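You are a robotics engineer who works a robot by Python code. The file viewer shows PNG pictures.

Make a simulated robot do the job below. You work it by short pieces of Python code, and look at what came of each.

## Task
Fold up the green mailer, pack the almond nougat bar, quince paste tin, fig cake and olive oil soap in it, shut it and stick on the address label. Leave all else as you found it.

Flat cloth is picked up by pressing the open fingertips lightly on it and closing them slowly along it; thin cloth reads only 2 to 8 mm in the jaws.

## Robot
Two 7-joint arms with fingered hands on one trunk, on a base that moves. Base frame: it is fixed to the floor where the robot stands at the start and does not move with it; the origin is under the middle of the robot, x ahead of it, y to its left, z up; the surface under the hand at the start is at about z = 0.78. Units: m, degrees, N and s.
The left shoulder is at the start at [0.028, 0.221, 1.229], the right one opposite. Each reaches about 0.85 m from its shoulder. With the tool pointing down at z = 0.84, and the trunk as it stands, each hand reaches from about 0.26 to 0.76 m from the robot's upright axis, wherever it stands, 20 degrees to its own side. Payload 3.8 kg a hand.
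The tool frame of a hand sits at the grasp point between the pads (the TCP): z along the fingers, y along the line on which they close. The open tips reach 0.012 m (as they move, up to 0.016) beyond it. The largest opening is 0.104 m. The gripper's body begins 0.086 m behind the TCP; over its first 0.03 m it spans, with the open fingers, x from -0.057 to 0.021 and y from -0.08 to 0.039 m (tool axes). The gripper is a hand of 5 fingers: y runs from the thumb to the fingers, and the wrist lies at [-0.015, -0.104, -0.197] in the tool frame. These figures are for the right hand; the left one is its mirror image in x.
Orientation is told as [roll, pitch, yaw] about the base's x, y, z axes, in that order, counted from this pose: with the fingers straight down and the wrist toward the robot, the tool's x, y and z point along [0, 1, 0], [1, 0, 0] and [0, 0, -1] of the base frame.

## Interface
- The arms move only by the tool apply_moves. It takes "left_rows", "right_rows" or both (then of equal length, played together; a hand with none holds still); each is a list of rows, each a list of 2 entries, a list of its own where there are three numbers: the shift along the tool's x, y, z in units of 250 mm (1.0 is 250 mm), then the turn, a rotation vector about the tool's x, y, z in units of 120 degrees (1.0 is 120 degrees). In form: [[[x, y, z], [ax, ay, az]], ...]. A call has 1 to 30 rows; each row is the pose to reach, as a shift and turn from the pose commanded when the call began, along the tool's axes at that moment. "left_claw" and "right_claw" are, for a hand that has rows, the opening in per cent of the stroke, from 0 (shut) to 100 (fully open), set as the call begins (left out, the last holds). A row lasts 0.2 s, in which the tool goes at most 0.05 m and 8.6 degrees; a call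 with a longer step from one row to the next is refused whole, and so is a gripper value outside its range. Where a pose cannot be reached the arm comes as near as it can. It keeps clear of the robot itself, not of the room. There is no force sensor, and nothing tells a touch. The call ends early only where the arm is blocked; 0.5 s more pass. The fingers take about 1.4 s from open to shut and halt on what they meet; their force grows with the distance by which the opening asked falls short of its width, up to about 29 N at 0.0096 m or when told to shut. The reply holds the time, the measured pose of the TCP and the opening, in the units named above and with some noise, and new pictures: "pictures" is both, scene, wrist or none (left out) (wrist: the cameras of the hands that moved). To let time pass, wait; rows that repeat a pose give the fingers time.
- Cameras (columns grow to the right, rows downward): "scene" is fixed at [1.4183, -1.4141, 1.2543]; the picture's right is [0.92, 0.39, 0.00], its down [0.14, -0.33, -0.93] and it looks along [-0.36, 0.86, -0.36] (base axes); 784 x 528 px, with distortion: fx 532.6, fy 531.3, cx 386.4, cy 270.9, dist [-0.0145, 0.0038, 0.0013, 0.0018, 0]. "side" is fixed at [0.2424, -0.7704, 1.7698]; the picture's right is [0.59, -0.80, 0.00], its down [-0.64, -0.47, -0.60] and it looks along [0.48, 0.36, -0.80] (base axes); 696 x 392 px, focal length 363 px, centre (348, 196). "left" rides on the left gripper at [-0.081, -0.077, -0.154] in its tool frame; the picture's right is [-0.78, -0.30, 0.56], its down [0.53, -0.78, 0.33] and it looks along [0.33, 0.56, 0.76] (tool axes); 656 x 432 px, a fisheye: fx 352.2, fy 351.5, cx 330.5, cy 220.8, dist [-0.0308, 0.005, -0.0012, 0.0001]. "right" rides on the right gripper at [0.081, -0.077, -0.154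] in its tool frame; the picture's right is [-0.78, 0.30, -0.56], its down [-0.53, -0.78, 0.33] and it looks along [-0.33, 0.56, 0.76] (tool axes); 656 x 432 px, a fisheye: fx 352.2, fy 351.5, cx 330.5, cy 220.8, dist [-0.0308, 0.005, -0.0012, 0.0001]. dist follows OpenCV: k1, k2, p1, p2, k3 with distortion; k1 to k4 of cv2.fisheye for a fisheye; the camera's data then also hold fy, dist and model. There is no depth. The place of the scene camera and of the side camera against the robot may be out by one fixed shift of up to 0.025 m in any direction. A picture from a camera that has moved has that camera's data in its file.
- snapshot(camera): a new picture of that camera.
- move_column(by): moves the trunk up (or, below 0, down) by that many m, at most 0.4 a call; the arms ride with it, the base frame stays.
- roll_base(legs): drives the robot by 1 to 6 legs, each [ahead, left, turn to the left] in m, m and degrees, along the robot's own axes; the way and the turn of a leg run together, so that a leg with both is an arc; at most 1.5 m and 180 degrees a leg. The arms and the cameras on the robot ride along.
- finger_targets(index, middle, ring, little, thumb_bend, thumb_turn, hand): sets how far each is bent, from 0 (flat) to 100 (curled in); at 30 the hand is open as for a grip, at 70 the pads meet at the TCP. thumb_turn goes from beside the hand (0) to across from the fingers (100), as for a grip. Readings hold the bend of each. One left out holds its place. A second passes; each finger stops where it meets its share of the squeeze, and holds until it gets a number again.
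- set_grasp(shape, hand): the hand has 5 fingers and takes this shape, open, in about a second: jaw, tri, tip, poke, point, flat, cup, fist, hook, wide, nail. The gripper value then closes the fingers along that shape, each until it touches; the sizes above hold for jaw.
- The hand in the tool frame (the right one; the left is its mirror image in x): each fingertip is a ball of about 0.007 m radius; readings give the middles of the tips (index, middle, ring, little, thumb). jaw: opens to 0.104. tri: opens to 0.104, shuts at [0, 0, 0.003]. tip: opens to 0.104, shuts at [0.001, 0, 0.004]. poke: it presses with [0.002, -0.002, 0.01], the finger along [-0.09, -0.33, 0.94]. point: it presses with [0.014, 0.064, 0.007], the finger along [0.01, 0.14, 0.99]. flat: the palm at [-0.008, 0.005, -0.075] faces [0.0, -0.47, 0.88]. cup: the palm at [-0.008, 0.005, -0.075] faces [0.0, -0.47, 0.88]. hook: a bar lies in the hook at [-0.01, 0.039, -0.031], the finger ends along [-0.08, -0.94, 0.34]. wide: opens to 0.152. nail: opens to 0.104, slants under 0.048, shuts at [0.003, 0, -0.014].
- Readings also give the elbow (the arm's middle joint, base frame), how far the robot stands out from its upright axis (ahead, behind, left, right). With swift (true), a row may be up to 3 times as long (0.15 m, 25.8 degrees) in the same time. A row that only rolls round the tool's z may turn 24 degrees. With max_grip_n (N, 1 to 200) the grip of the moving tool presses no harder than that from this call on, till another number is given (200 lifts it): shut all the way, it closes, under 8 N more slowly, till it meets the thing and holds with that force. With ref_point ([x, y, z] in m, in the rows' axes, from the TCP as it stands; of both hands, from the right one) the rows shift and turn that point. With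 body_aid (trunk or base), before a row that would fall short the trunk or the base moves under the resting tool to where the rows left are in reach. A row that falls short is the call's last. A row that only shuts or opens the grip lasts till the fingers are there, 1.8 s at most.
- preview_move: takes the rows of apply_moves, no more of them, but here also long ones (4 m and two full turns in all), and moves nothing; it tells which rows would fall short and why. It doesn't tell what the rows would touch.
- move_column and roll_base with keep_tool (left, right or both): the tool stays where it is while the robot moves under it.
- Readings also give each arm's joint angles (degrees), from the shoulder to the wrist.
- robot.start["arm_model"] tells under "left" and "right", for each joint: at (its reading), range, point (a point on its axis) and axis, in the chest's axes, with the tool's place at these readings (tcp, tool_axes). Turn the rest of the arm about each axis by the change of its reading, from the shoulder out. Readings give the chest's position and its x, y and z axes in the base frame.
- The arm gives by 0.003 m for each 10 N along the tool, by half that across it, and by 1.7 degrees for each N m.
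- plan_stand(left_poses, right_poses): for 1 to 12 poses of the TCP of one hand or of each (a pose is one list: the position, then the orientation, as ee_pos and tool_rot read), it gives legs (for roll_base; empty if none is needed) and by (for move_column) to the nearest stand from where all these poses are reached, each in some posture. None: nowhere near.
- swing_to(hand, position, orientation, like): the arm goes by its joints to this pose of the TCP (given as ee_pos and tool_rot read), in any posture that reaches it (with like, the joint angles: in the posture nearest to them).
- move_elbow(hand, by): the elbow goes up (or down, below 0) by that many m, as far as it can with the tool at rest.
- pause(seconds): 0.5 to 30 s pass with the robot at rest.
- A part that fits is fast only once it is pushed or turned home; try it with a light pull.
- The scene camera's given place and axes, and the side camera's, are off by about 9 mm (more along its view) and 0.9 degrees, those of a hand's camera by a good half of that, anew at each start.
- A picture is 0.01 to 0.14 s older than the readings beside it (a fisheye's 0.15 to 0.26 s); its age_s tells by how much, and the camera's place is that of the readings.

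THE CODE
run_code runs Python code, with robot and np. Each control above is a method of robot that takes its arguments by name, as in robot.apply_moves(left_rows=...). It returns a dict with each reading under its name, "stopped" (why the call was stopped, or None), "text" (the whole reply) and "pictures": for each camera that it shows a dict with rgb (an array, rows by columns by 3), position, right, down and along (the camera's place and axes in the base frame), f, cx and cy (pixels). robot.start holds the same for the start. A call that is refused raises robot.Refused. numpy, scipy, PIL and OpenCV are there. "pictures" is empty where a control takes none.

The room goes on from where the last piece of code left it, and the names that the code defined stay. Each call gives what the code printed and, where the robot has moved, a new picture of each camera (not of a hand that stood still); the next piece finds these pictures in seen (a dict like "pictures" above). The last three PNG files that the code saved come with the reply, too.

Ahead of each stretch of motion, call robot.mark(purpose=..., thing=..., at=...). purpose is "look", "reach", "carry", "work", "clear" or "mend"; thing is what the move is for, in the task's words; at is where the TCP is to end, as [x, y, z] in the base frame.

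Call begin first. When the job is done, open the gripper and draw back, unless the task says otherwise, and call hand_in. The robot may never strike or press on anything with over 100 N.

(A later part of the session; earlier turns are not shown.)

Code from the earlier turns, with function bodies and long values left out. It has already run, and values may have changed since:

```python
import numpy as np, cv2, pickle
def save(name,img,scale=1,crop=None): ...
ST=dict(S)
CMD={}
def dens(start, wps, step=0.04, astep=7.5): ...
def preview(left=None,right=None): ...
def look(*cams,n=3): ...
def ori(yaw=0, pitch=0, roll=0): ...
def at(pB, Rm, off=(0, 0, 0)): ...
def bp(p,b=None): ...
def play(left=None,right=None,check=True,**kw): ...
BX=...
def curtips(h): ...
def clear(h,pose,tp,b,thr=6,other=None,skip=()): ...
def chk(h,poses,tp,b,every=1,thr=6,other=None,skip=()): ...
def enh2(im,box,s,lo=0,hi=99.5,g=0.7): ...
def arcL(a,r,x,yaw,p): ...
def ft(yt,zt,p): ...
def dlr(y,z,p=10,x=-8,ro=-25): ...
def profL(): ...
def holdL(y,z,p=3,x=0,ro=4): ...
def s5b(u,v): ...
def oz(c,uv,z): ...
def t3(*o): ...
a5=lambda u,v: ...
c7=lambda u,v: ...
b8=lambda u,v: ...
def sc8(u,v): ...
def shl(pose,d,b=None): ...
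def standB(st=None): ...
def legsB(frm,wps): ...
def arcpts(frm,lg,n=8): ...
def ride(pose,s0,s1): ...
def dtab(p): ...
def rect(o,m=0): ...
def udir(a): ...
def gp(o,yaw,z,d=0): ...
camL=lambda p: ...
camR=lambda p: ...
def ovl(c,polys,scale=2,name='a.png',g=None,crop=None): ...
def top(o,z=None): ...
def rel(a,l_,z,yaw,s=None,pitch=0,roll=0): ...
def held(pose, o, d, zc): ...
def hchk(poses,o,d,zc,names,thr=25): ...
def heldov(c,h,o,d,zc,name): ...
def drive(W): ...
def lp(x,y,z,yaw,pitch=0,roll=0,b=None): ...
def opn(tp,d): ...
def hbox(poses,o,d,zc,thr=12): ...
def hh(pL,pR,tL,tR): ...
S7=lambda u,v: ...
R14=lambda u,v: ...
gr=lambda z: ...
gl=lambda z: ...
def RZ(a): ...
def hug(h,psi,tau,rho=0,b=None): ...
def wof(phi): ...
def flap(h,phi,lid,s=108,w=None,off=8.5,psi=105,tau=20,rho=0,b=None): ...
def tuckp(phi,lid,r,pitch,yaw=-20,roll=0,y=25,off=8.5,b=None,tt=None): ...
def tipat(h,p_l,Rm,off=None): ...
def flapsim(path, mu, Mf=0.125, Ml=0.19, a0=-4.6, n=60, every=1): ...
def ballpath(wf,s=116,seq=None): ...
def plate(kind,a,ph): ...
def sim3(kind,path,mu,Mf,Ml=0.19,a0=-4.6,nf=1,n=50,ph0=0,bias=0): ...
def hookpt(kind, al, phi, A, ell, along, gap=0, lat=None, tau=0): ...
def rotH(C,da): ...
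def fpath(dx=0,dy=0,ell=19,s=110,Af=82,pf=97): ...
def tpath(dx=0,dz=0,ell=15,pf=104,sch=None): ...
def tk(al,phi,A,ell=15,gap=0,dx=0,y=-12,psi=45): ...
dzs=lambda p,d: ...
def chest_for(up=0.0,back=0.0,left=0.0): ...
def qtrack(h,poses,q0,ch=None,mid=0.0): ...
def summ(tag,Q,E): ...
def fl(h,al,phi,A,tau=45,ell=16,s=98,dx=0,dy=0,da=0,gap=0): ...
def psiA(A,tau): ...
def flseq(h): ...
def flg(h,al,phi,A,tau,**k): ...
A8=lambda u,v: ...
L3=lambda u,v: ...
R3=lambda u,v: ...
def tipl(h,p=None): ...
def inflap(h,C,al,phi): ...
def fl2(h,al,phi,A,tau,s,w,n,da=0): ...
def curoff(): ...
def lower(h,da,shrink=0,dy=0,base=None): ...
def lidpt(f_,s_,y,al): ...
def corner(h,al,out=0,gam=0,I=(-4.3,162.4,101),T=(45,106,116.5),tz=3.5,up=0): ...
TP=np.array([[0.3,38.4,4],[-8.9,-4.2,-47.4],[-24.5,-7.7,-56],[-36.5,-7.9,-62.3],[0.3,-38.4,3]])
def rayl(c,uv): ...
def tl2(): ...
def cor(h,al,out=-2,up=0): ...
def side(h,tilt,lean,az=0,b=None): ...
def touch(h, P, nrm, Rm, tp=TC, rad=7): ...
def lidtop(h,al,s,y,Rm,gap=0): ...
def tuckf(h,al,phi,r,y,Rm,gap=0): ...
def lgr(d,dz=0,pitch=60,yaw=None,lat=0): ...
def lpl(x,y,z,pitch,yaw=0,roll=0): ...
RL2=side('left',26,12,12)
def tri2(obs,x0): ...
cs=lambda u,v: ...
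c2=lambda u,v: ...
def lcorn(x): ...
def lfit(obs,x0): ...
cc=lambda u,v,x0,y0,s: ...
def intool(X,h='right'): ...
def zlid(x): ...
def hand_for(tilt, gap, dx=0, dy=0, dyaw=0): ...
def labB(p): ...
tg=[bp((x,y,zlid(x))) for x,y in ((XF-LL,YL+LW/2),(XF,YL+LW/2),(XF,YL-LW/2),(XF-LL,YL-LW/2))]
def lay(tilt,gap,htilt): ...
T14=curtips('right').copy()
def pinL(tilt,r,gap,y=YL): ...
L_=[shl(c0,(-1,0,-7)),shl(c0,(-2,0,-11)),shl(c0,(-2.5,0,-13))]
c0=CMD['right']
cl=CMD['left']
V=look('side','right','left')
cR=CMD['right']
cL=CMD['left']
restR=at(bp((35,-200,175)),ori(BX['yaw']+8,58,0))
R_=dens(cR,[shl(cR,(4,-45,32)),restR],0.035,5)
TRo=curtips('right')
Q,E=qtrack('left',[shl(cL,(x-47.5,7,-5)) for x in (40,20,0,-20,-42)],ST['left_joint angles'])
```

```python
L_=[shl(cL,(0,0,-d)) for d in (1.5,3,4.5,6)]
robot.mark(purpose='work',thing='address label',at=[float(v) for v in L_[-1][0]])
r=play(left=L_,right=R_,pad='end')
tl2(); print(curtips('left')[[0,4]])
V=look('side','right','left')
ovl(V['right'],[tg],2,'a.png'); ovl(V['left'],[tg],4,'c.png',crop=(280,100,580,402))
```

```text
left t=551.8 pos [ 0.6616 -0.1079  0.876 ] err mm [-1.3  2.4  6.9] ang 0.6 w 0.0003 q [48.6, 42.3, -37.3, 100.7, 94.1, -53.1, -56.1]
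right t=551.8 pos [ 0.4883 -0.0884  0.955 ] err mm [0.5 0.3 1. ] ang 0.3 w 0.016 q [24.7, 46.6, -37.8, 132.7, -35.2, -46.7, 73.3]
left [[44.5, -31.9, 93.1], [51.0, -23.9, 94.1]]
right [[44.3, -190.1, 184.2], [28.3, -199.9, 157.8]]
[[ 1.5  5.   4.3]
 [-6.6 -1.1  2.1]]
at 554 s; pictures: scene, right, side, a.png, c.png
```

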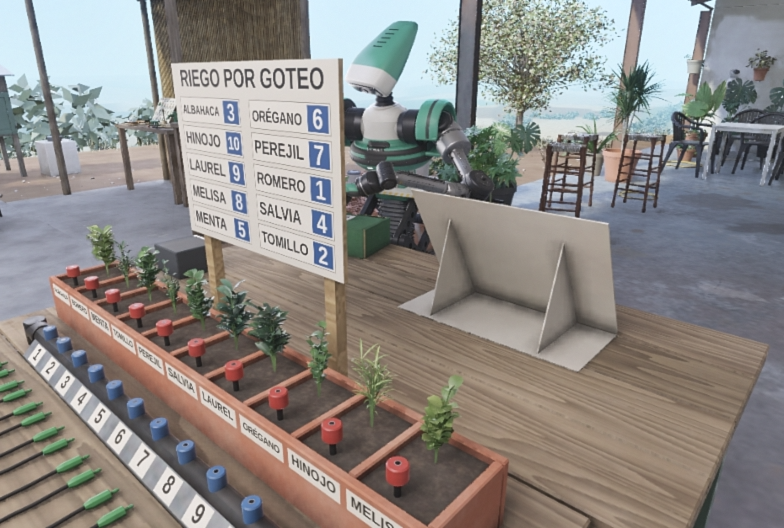

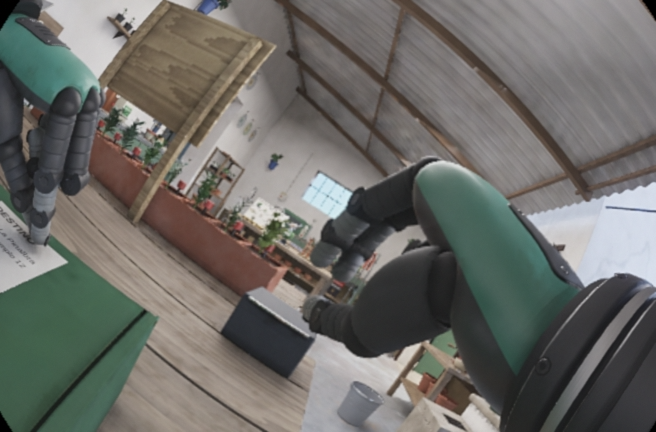

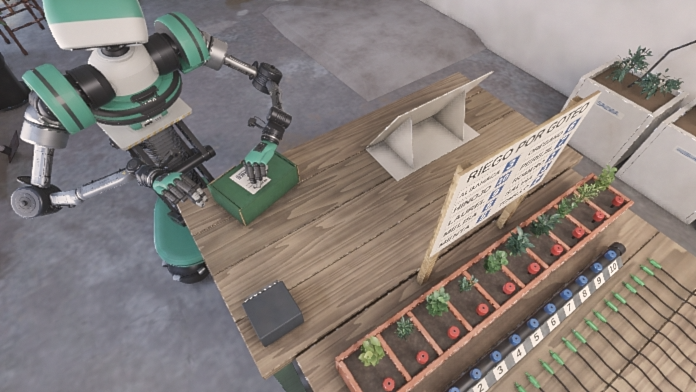

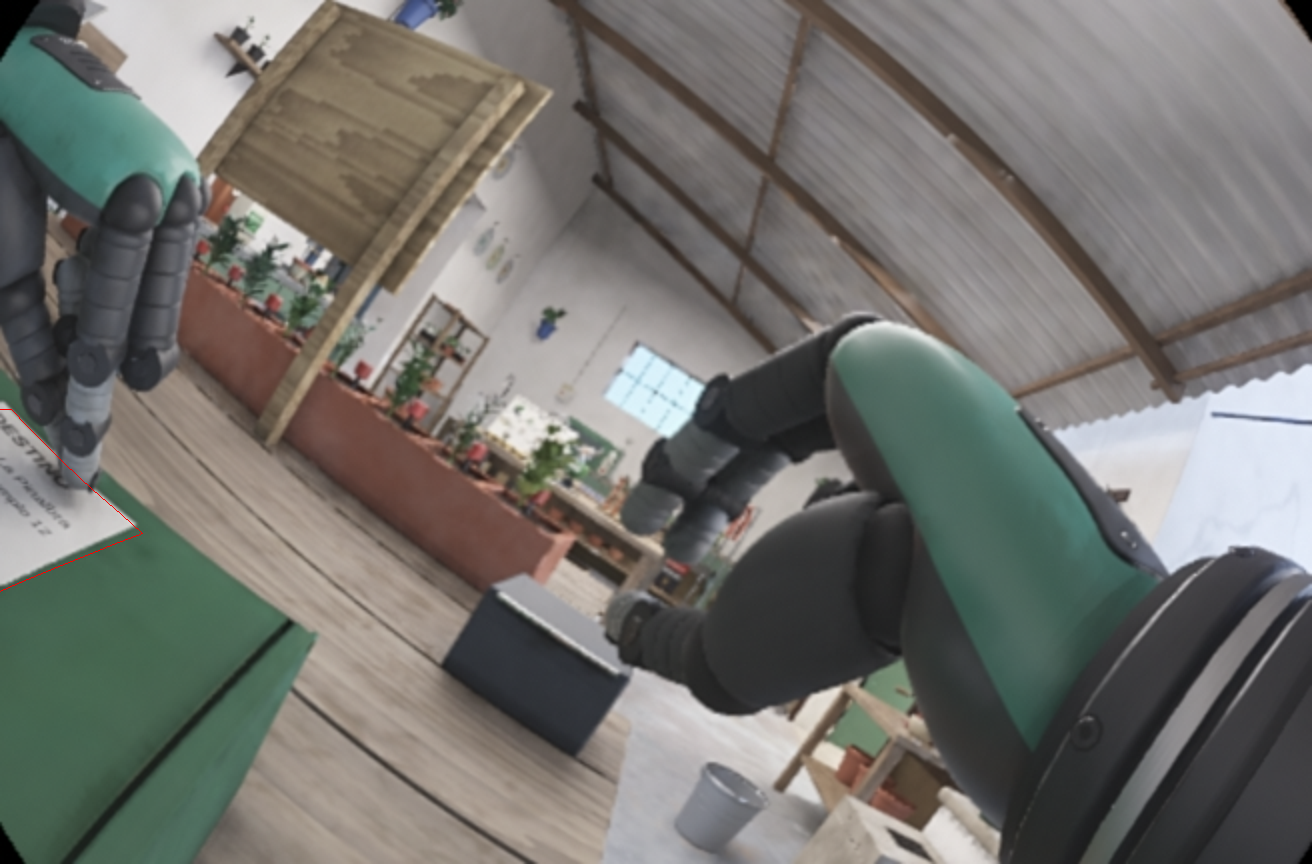

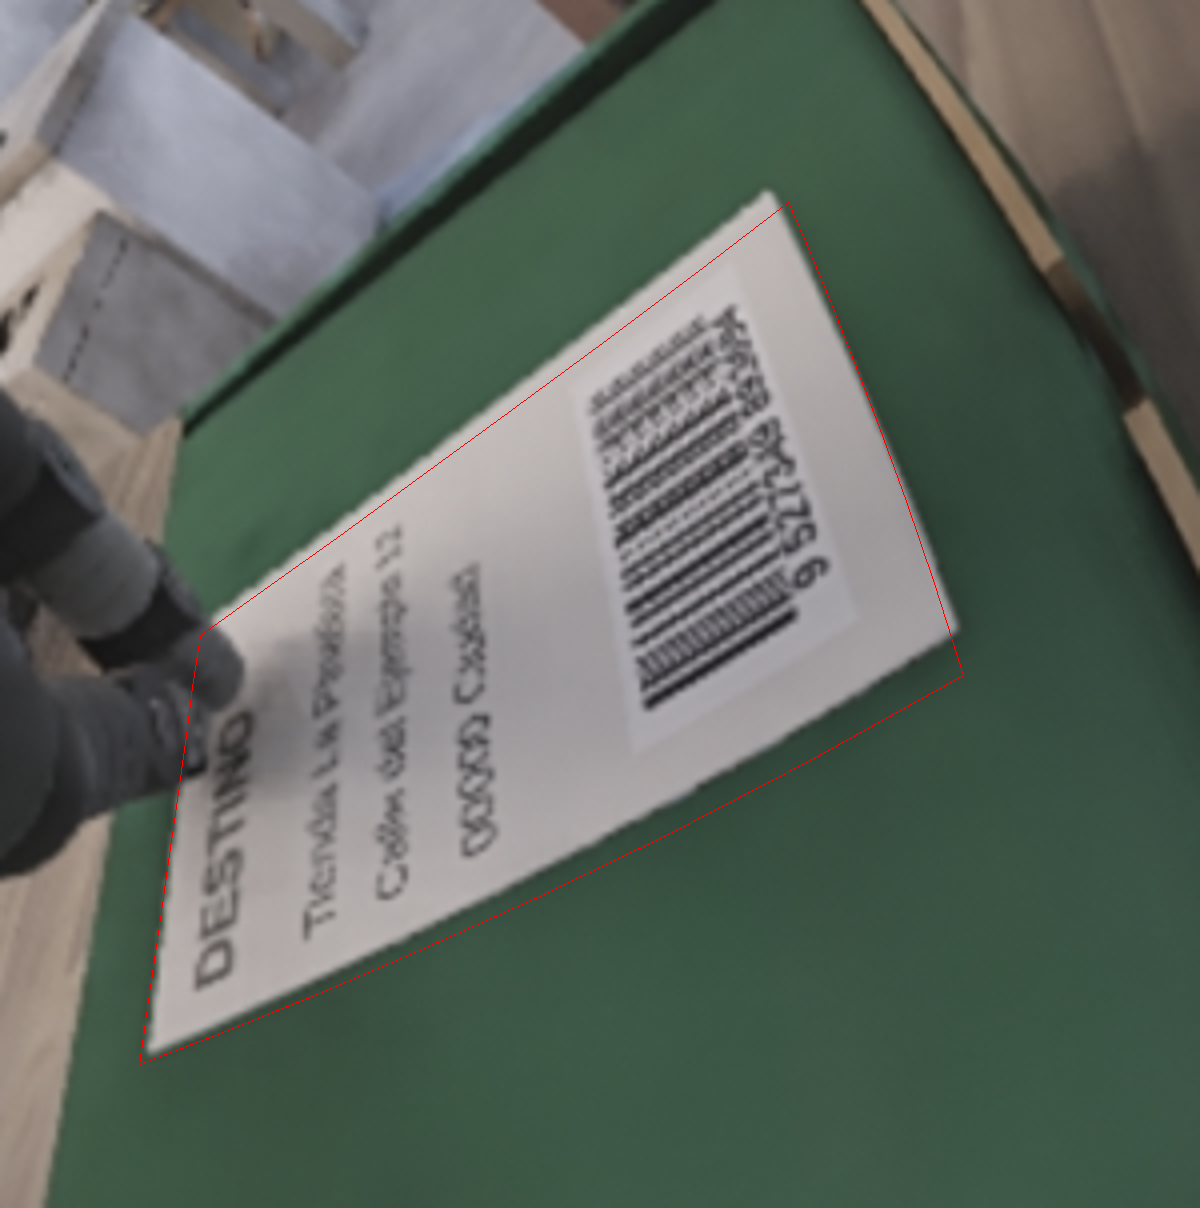

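```python
cP=CMD['left']
def press_at(dx,dy,dz):
    return [shl(cP,(dx,dy,dz+d)) for d in (13,6,2,0,0,0)]
L_=[shl(cP,(0,0,7)),shl(cP,(-8,1,17)),shl(cP,(-28,6,19))]+press_at(-45,9,-1)
robot.mark(purpose='work',thing='address label',at=[float(v) for v in L_[-1][0]])
r=play(left=L_); tl2()
L_=[shl(cP,(-45,9,6)),shl(cP,(-53,9,16)),shl(cP,(-72,9,18))]+press_at(-88,9,-2.5)
robot.mark(purpose='work',thing='address label',at=[float(v) for v in L_[-1][0]])
r=play(left=L_); tl2()
V=look('side','right','left')
ovl(V['side'],[tg],10,'b.png',crop=(200,130,310,235)); ovl(V['left'],[tg],2,'c.png')
```

```text
left t=556.9 pos [ 0.6745 -0.0651  0.8745] err mm [0.1 0.7 6.4] ang 0.6 w 0.0003 q [41.5, 49.1, -34.6, 111.4, 93.9, -49.8, -52.9]
left [[-1.3, -19.8, 90.7], [6.7, -13.5, 93.6]]
right [[45.8, -187.7, 182.9], [29.8, -197.6, 156.5]]
left t=559.2 pos [ 0.6753 -0.0211  0.8725] err mm [-1.6  1.8  5.9] ang 0.5 w 0.0003 q [36.0, 55.7, -33.8, 120.9, 93.1, -44.9, -49.2]
left [[-43.4, -21.8, 88.9], [-36.1, -14.9, 92.2]]
right [[45.5, -187.9, 183.0], [29.6, -197.8, 156.6]]
at 559 s; pictures: scene, left, side, b.png, c.png
```

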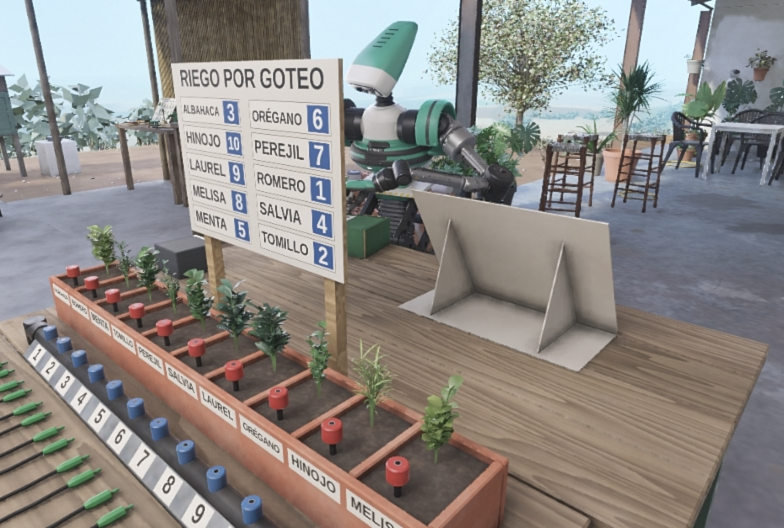

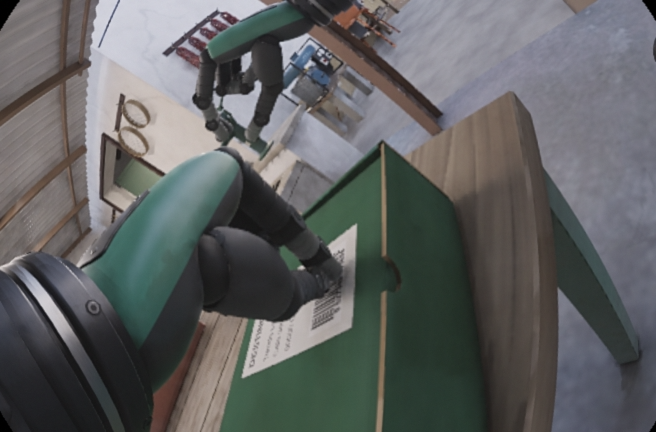

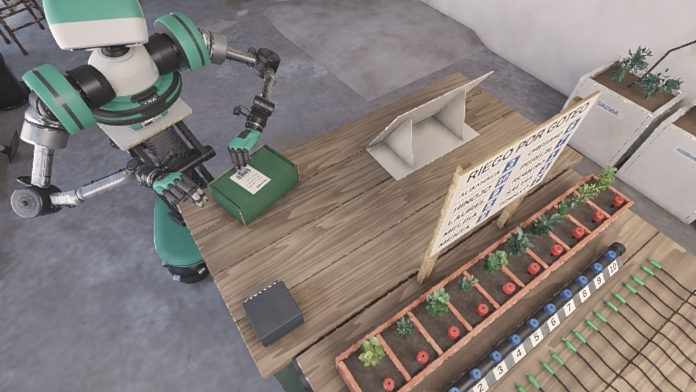

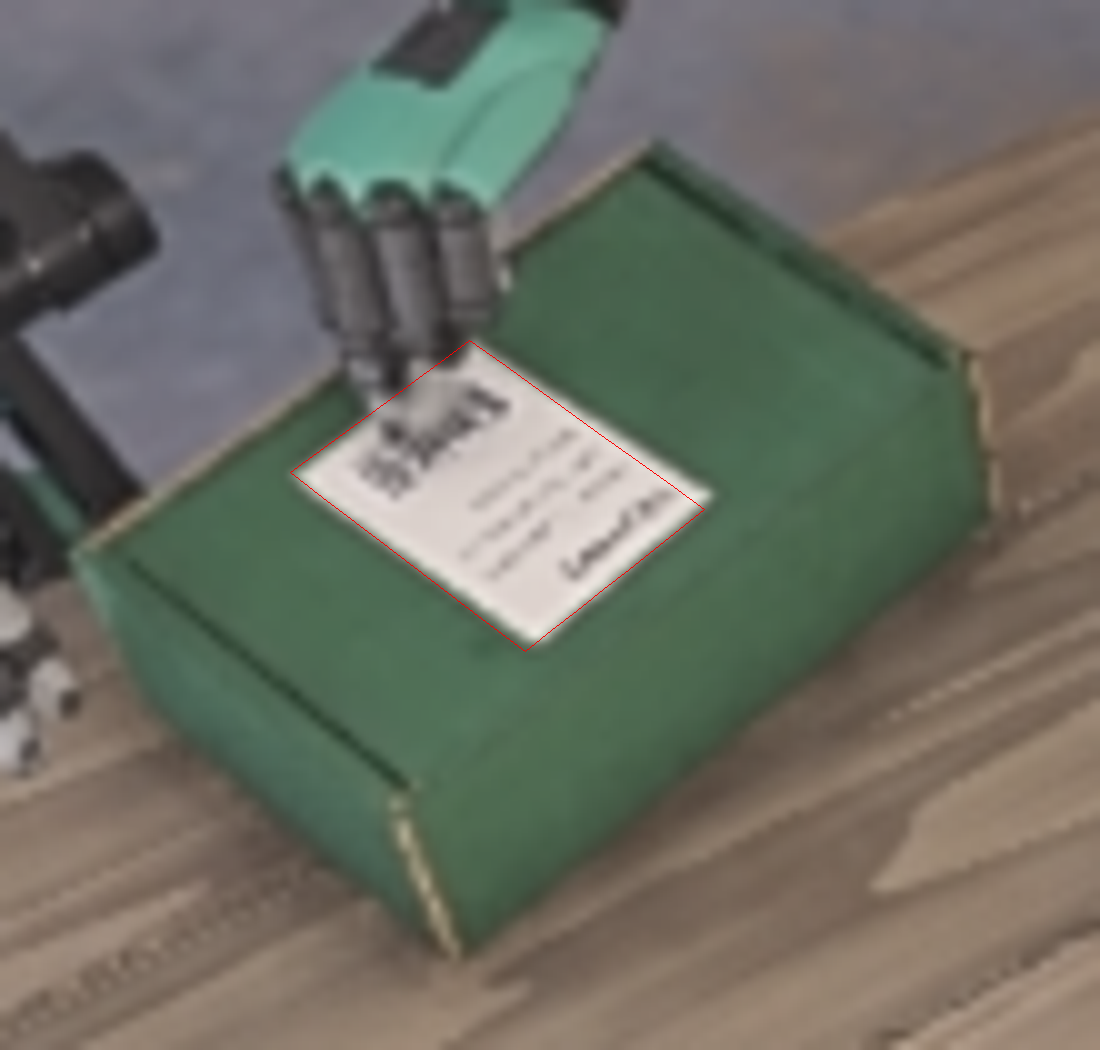

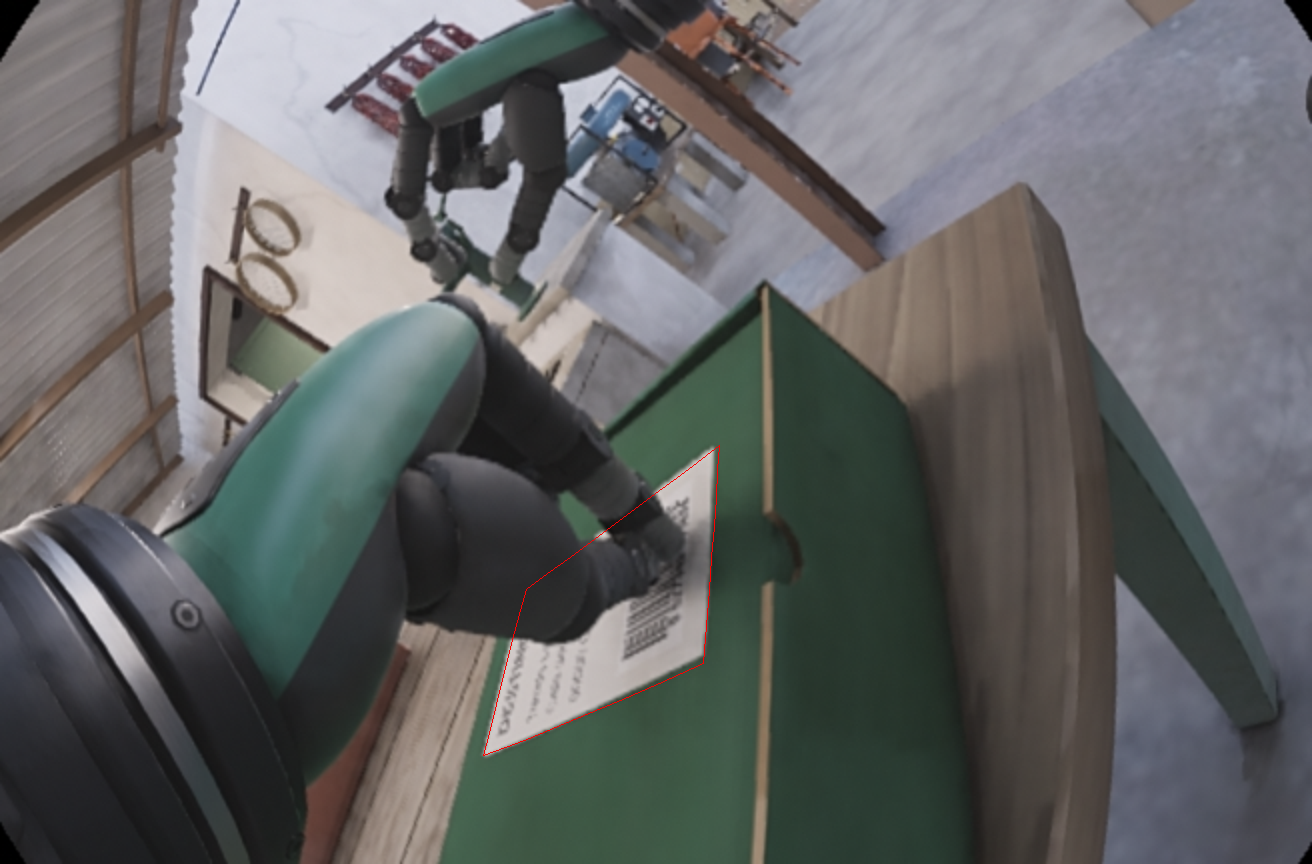

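```python
Vb=V
def lcen(c):
    im=c['rgb'].astype(float)[165:198,226:275]; m=np.clip((im.min(2)-90)/70,0,1); return m
L_=[shl(cP,(-88,9,1.0)),shl(cP,(-84,9,1.2)),shl(cP,(-80,9,1.3)),shl(cP,(-76,9,1.4))]
robot.mark(purpose='work',thing='address label',at=[float(v) for v in L_[-1][0]])
r=play(left=L_); tl2(); print(curtips('left')[[0,4]])
V=look('side','right','left')
ovl(V['side'],[tg],10,'b.png',crop=(200,130,310,235)); ovl(V['left'],[tg],2,'c.png')
d=np.abs(V['right']['rgb'].astype(float)-Vb['right']['rgb']).mean(2)
save('a.png',np.hstack([enh2(Vb['right']['rgb'],(0,180,180,400),3,1,99,1),enh2(V['right']['rgb'],(0,180,180,400),3,1,99,1)]))
```

```text
left t=560.7 pos [ 0.675  -0.0355  0.8738] err mm [-1.2 -0.6  3.3] ang 0.3 w 0.0003 q [38.1, 53.7, -34.3, 118.1, 93.5, -46.7, -49.9]
left [[-30.3, -19.7, 90.6], [-21.7, -14.5, 92.8]]
right [[46.4, -188.1, 182.8], [30.4, -197.9, 156.4]]
[[ 2.6  2.1  2.9]
 [-7.1 -0.8  1.3]]
at 561 s; pictures: scene, left, side, b.png, c.png, a.png
```

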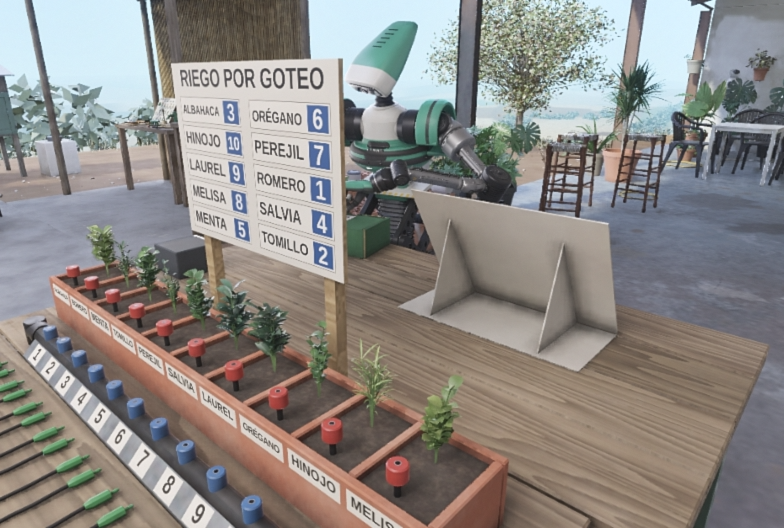

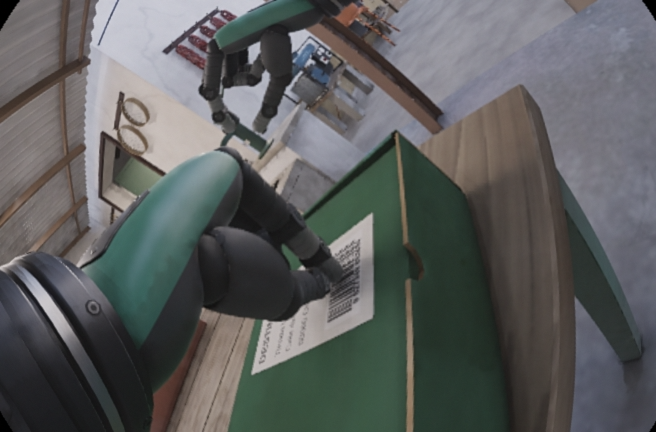

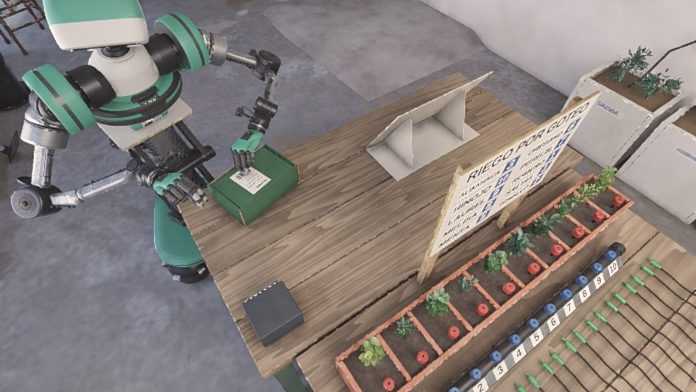

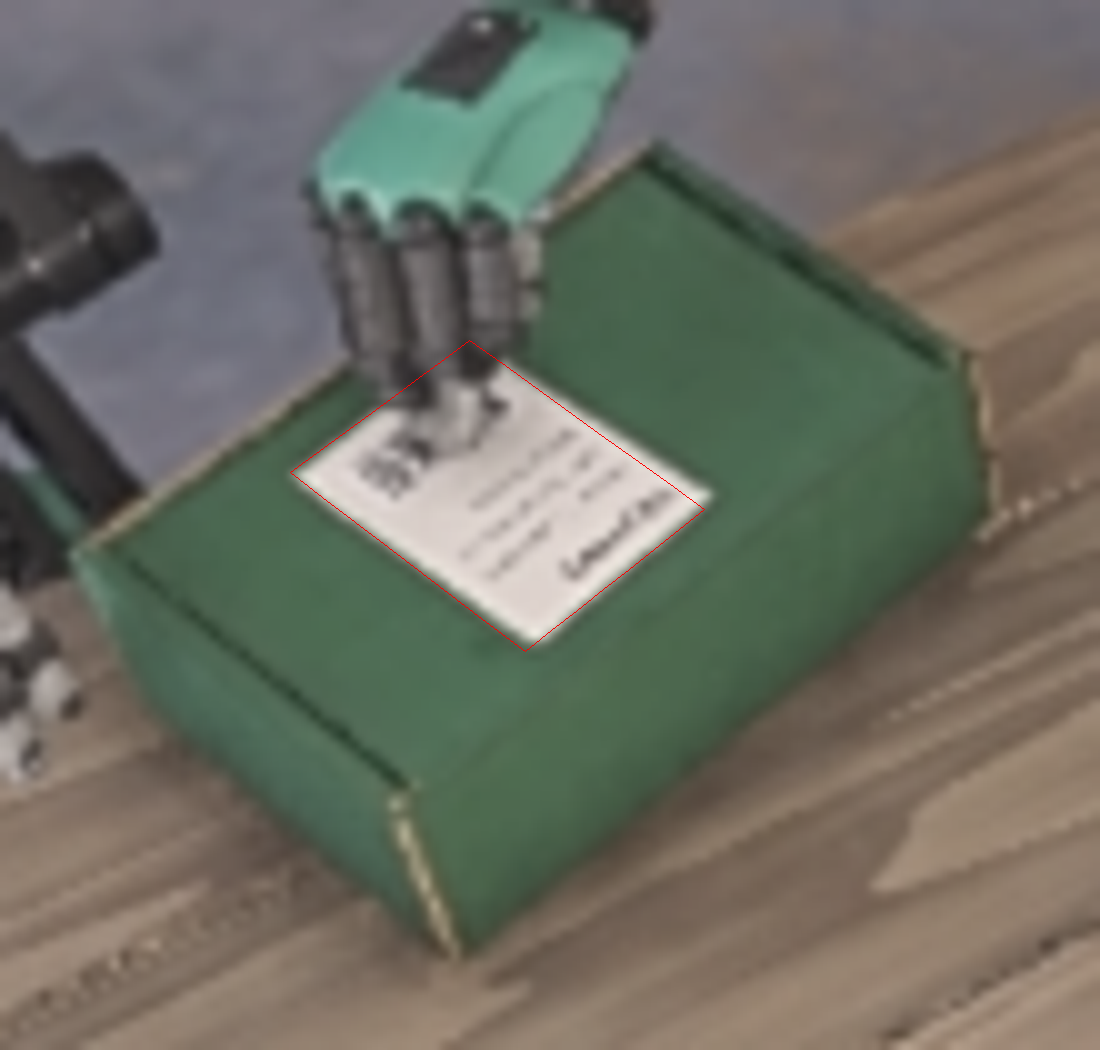

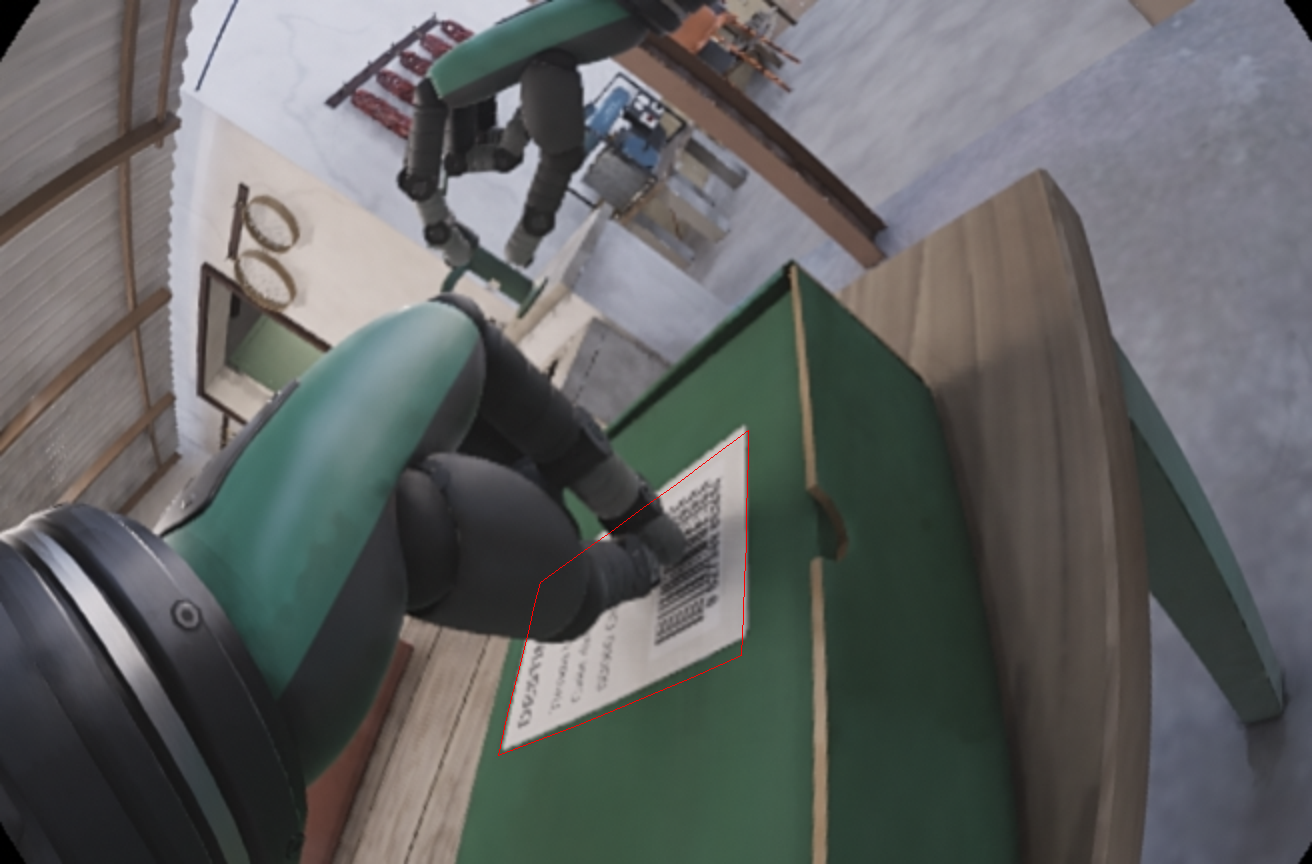

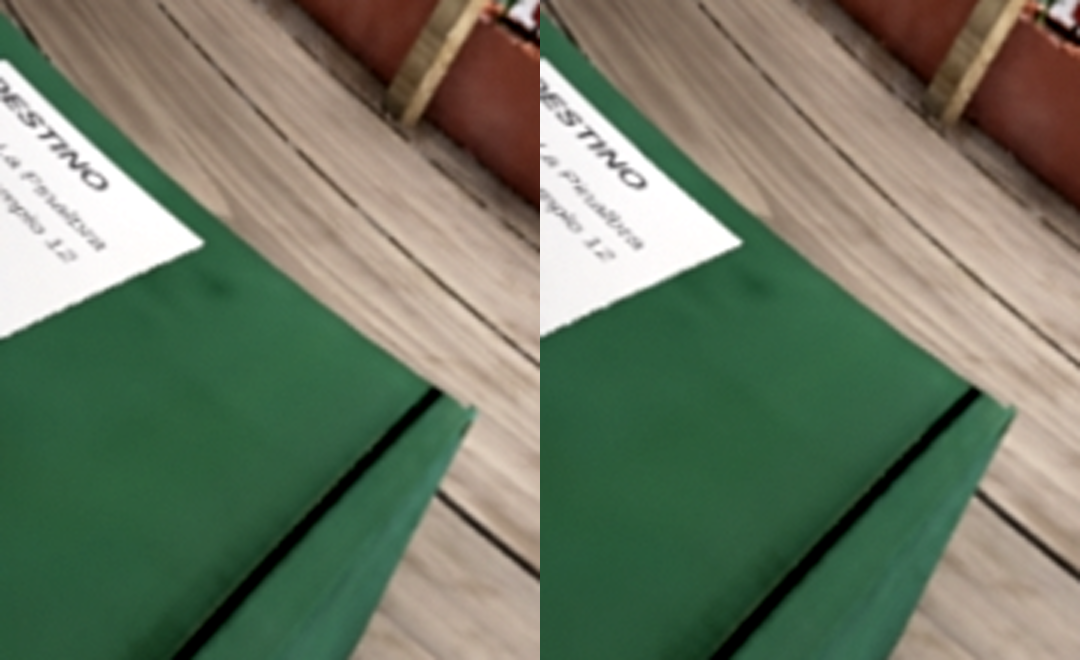

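```python
L_=[shl(cP,(dx,9,1.4+(dx+76)*0.027)) for dx in (-64,-50,-36,-22,-9,-2)]
robot.mark(purpose='work',thing='address label',at=[float(v) for v in L_[-1][0]])
r=play(left=L_); tl2()
e=L_[-1]
restL=at(bp((20,150,200)),RL2)
L_=dens(e,[shl(e,(0,3,14)),shl(e,(-5,40,62))],0.03)+dens(shl(e,(-5,40,62)),[restL],0.04)
chk('left',L_[1:],TP,BX,thr=8)
robot.mark(purpose='clear',thing='mailer',at=[float(v) for v in restL[0]])
r=play(left=L_[:3],verbose=False)
r=play(left=L_[3:],right=[CMD['right']]*len(L_[3:]),lc=100,rc=100)
V=look('side','right','left','scene')
ovl(V['side'],[tg],10,'b.png',crop=(200,130,310,235)); ovl(V['left'],[],2,'c.png')
```

```text
left t=562.4 pos [ 0.6703 -0.1075  0.8767] err mm [-1.7  1.3  4.2] ang 0.3 w 0.0003 q [48.0, 43.2, -36.3, 100.9, 95.2, -53.8, -56.7]
left [[42.7, -18.9, 93.0], [50.4, -15.1, 95.7]]
right [[46.0, -188.0, 182.8], [30.1, -197.8, 156.4]]
left t=566.6 pos [ 0.8387 -0.0947  0.9816] err mm [ 0.6 -1.   2.6] ang 0.3 w 0.0944 q [44.1, 62.5, -16.0, 100.1, 118.2, -70.2, -64.7]
right t=566.6 pos [ 0.4883 -0.0888  0.9549] err mm [ 0.5 -0.1  0.9] ang 0.4 w 0.0984 q [24.8, 46.7, -37.7, 133.1, -34.9, -47.0, 73.0]
at 570 s; pictures: scene, right, left, side, b.png, c.png
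```

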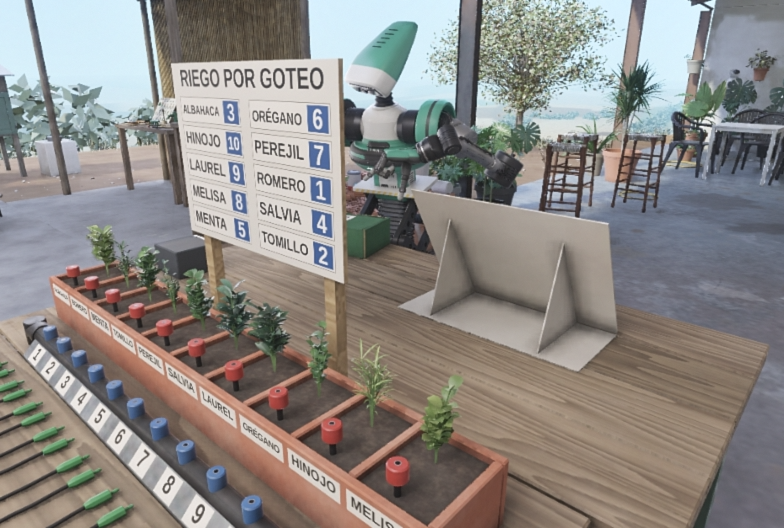

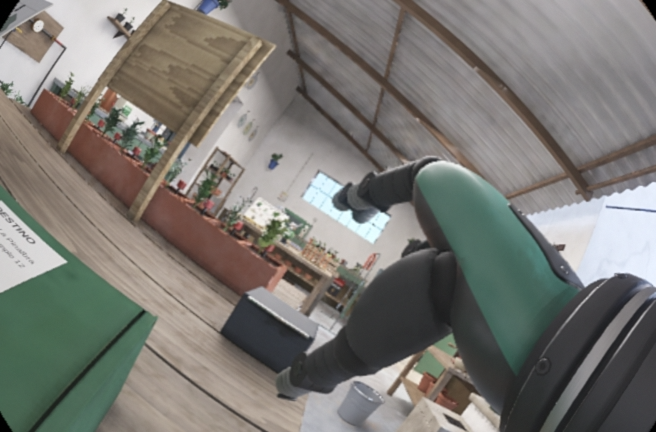

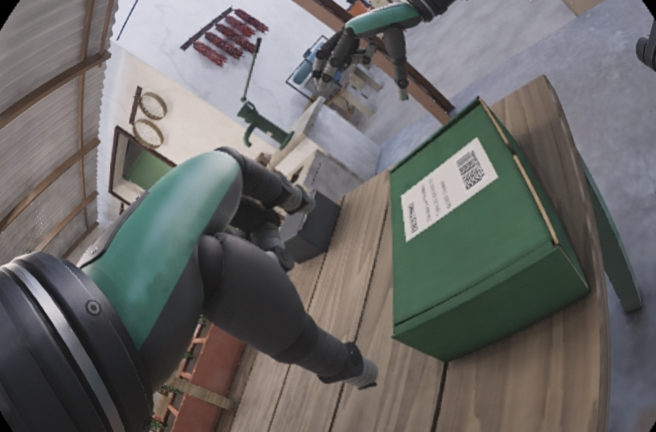

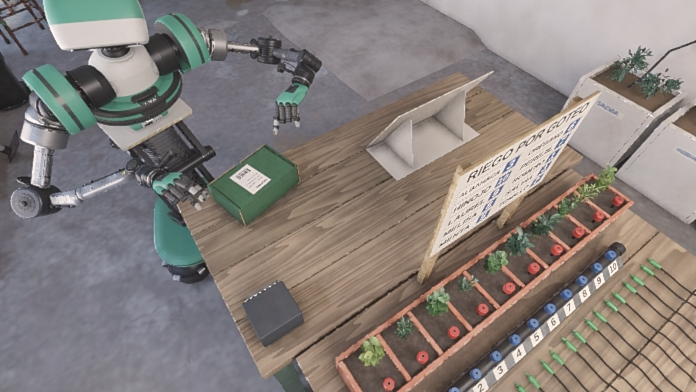

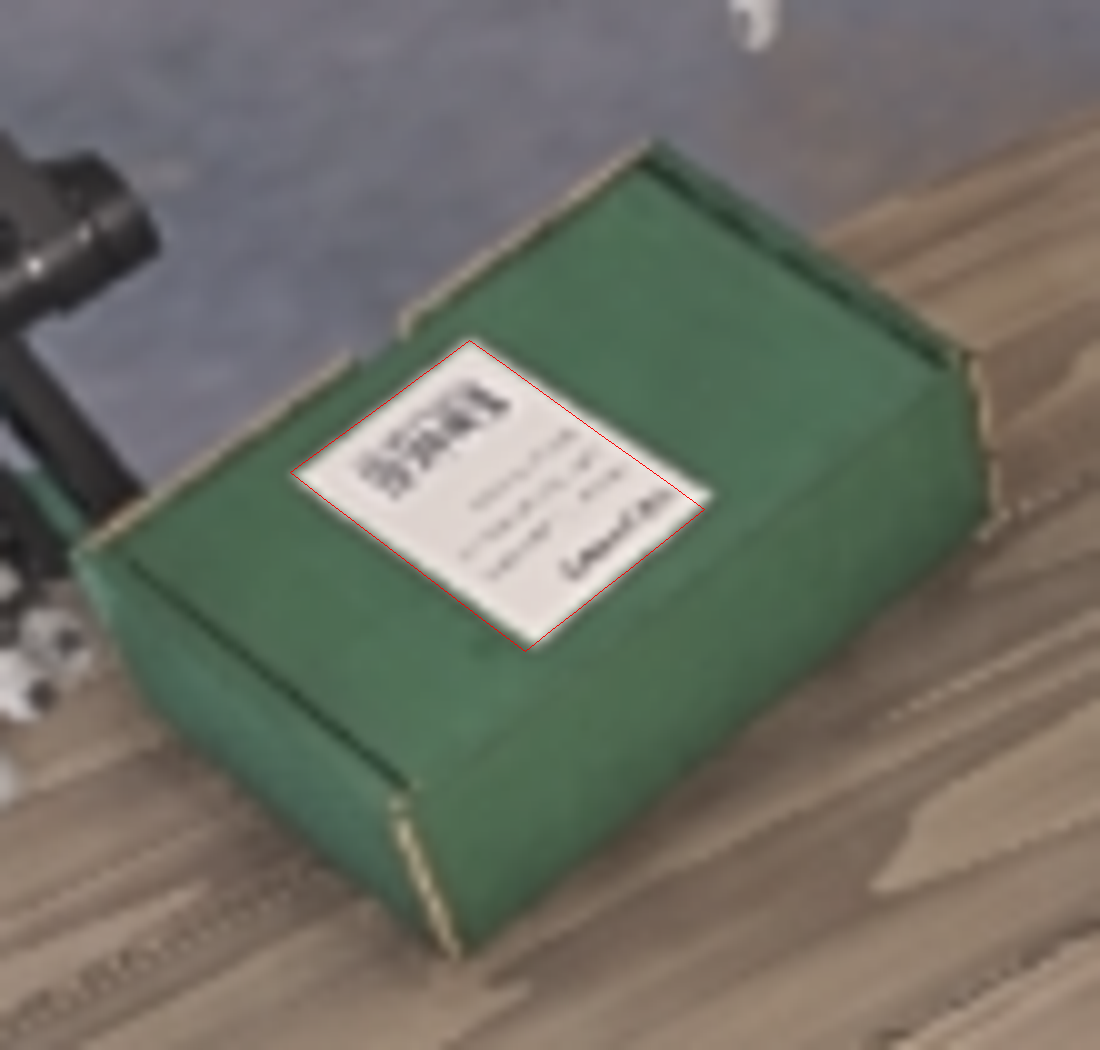

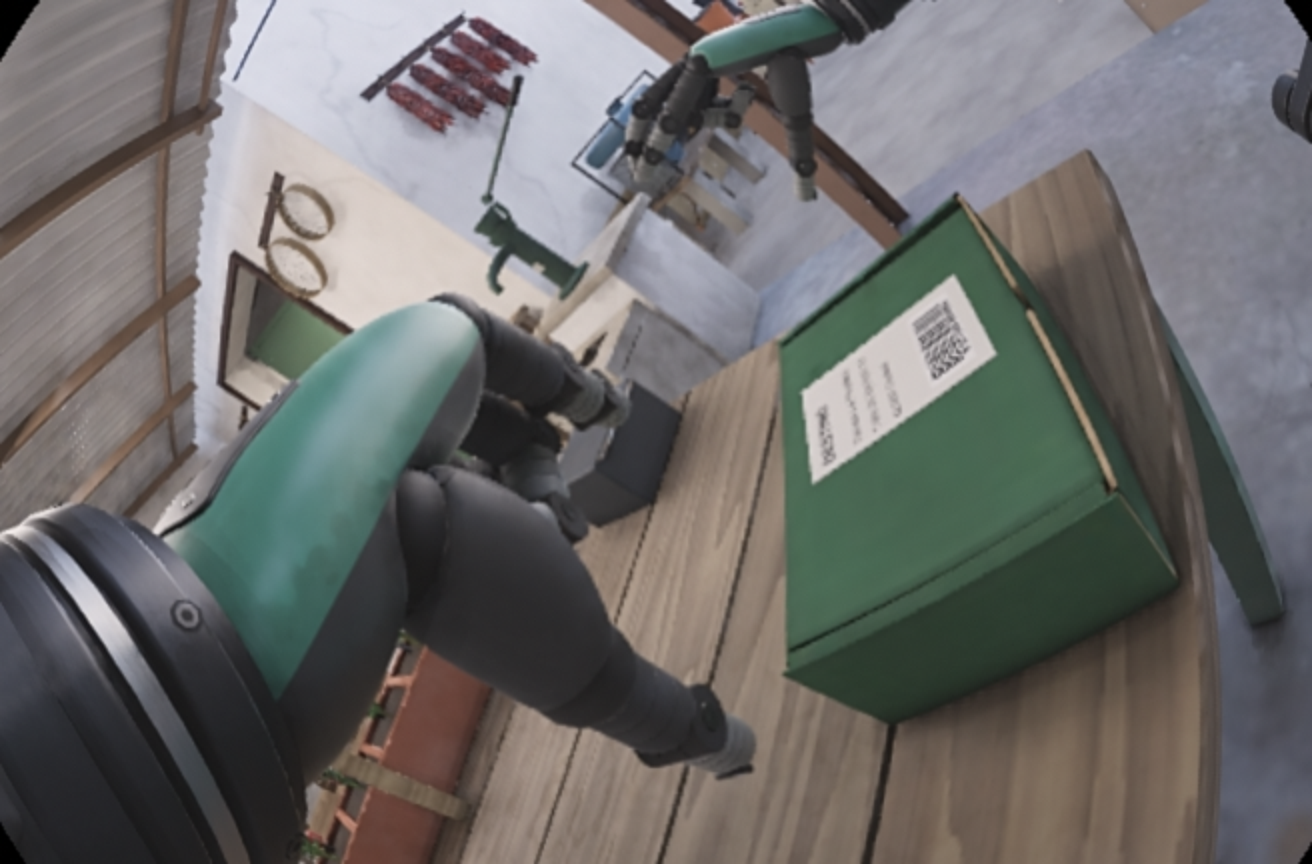

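```python
s0=standB(); s1=(s0[0]-150*np.cos(np.radians(s0[2])),s0[1]-150*np.sin(np.radians(s0[2])),s0[2])
for h in ('left','right'):
    for t in (0,0.33,0.66,1.1):
        c_=clear(h,ride(CMD[h],s0,tuple(np.array(s0)+t*(np.array(s1)-np.array(s0)))),curtips(h),BX,25,skip=('label',))
        if c_: print(h,t,c_)
robot.mark(purpose='clear',thing='mailer',at=[float(v) for v in ride(CMD['right'],s0,s1)[0]])
drive([s1])
V=look('side','scene','right')
st=robot.start['pictures']
print(list(st))
from PIL import Image
def up(a,s=2): return np.asarray(Image.fromarray(np.asarray(a).astype(np.uint8)).resize((a.shape[1]*s,a.shape[0]*s),Image.BICUBIC))
if 'side' in st: save('a.png',np.vstack([up(st['side']['rgb']),up(V['side']['rgb'])]))
save('b.png',np.vstack([st['scene']['rgb'],np.asarray(V['scene']['rgb']).astype(np.uint8)]))
```

```text
stopped None cut None t 572.4 [-693.8 -180.8    2.8]
left [-182.   81.  202.] 0.0944
right [-139. -266.  175.] 0.0985
['scene', 'right', 'left', 'side']
at 575 s; pictures: scene, right, left, side, a.png, b.png
```

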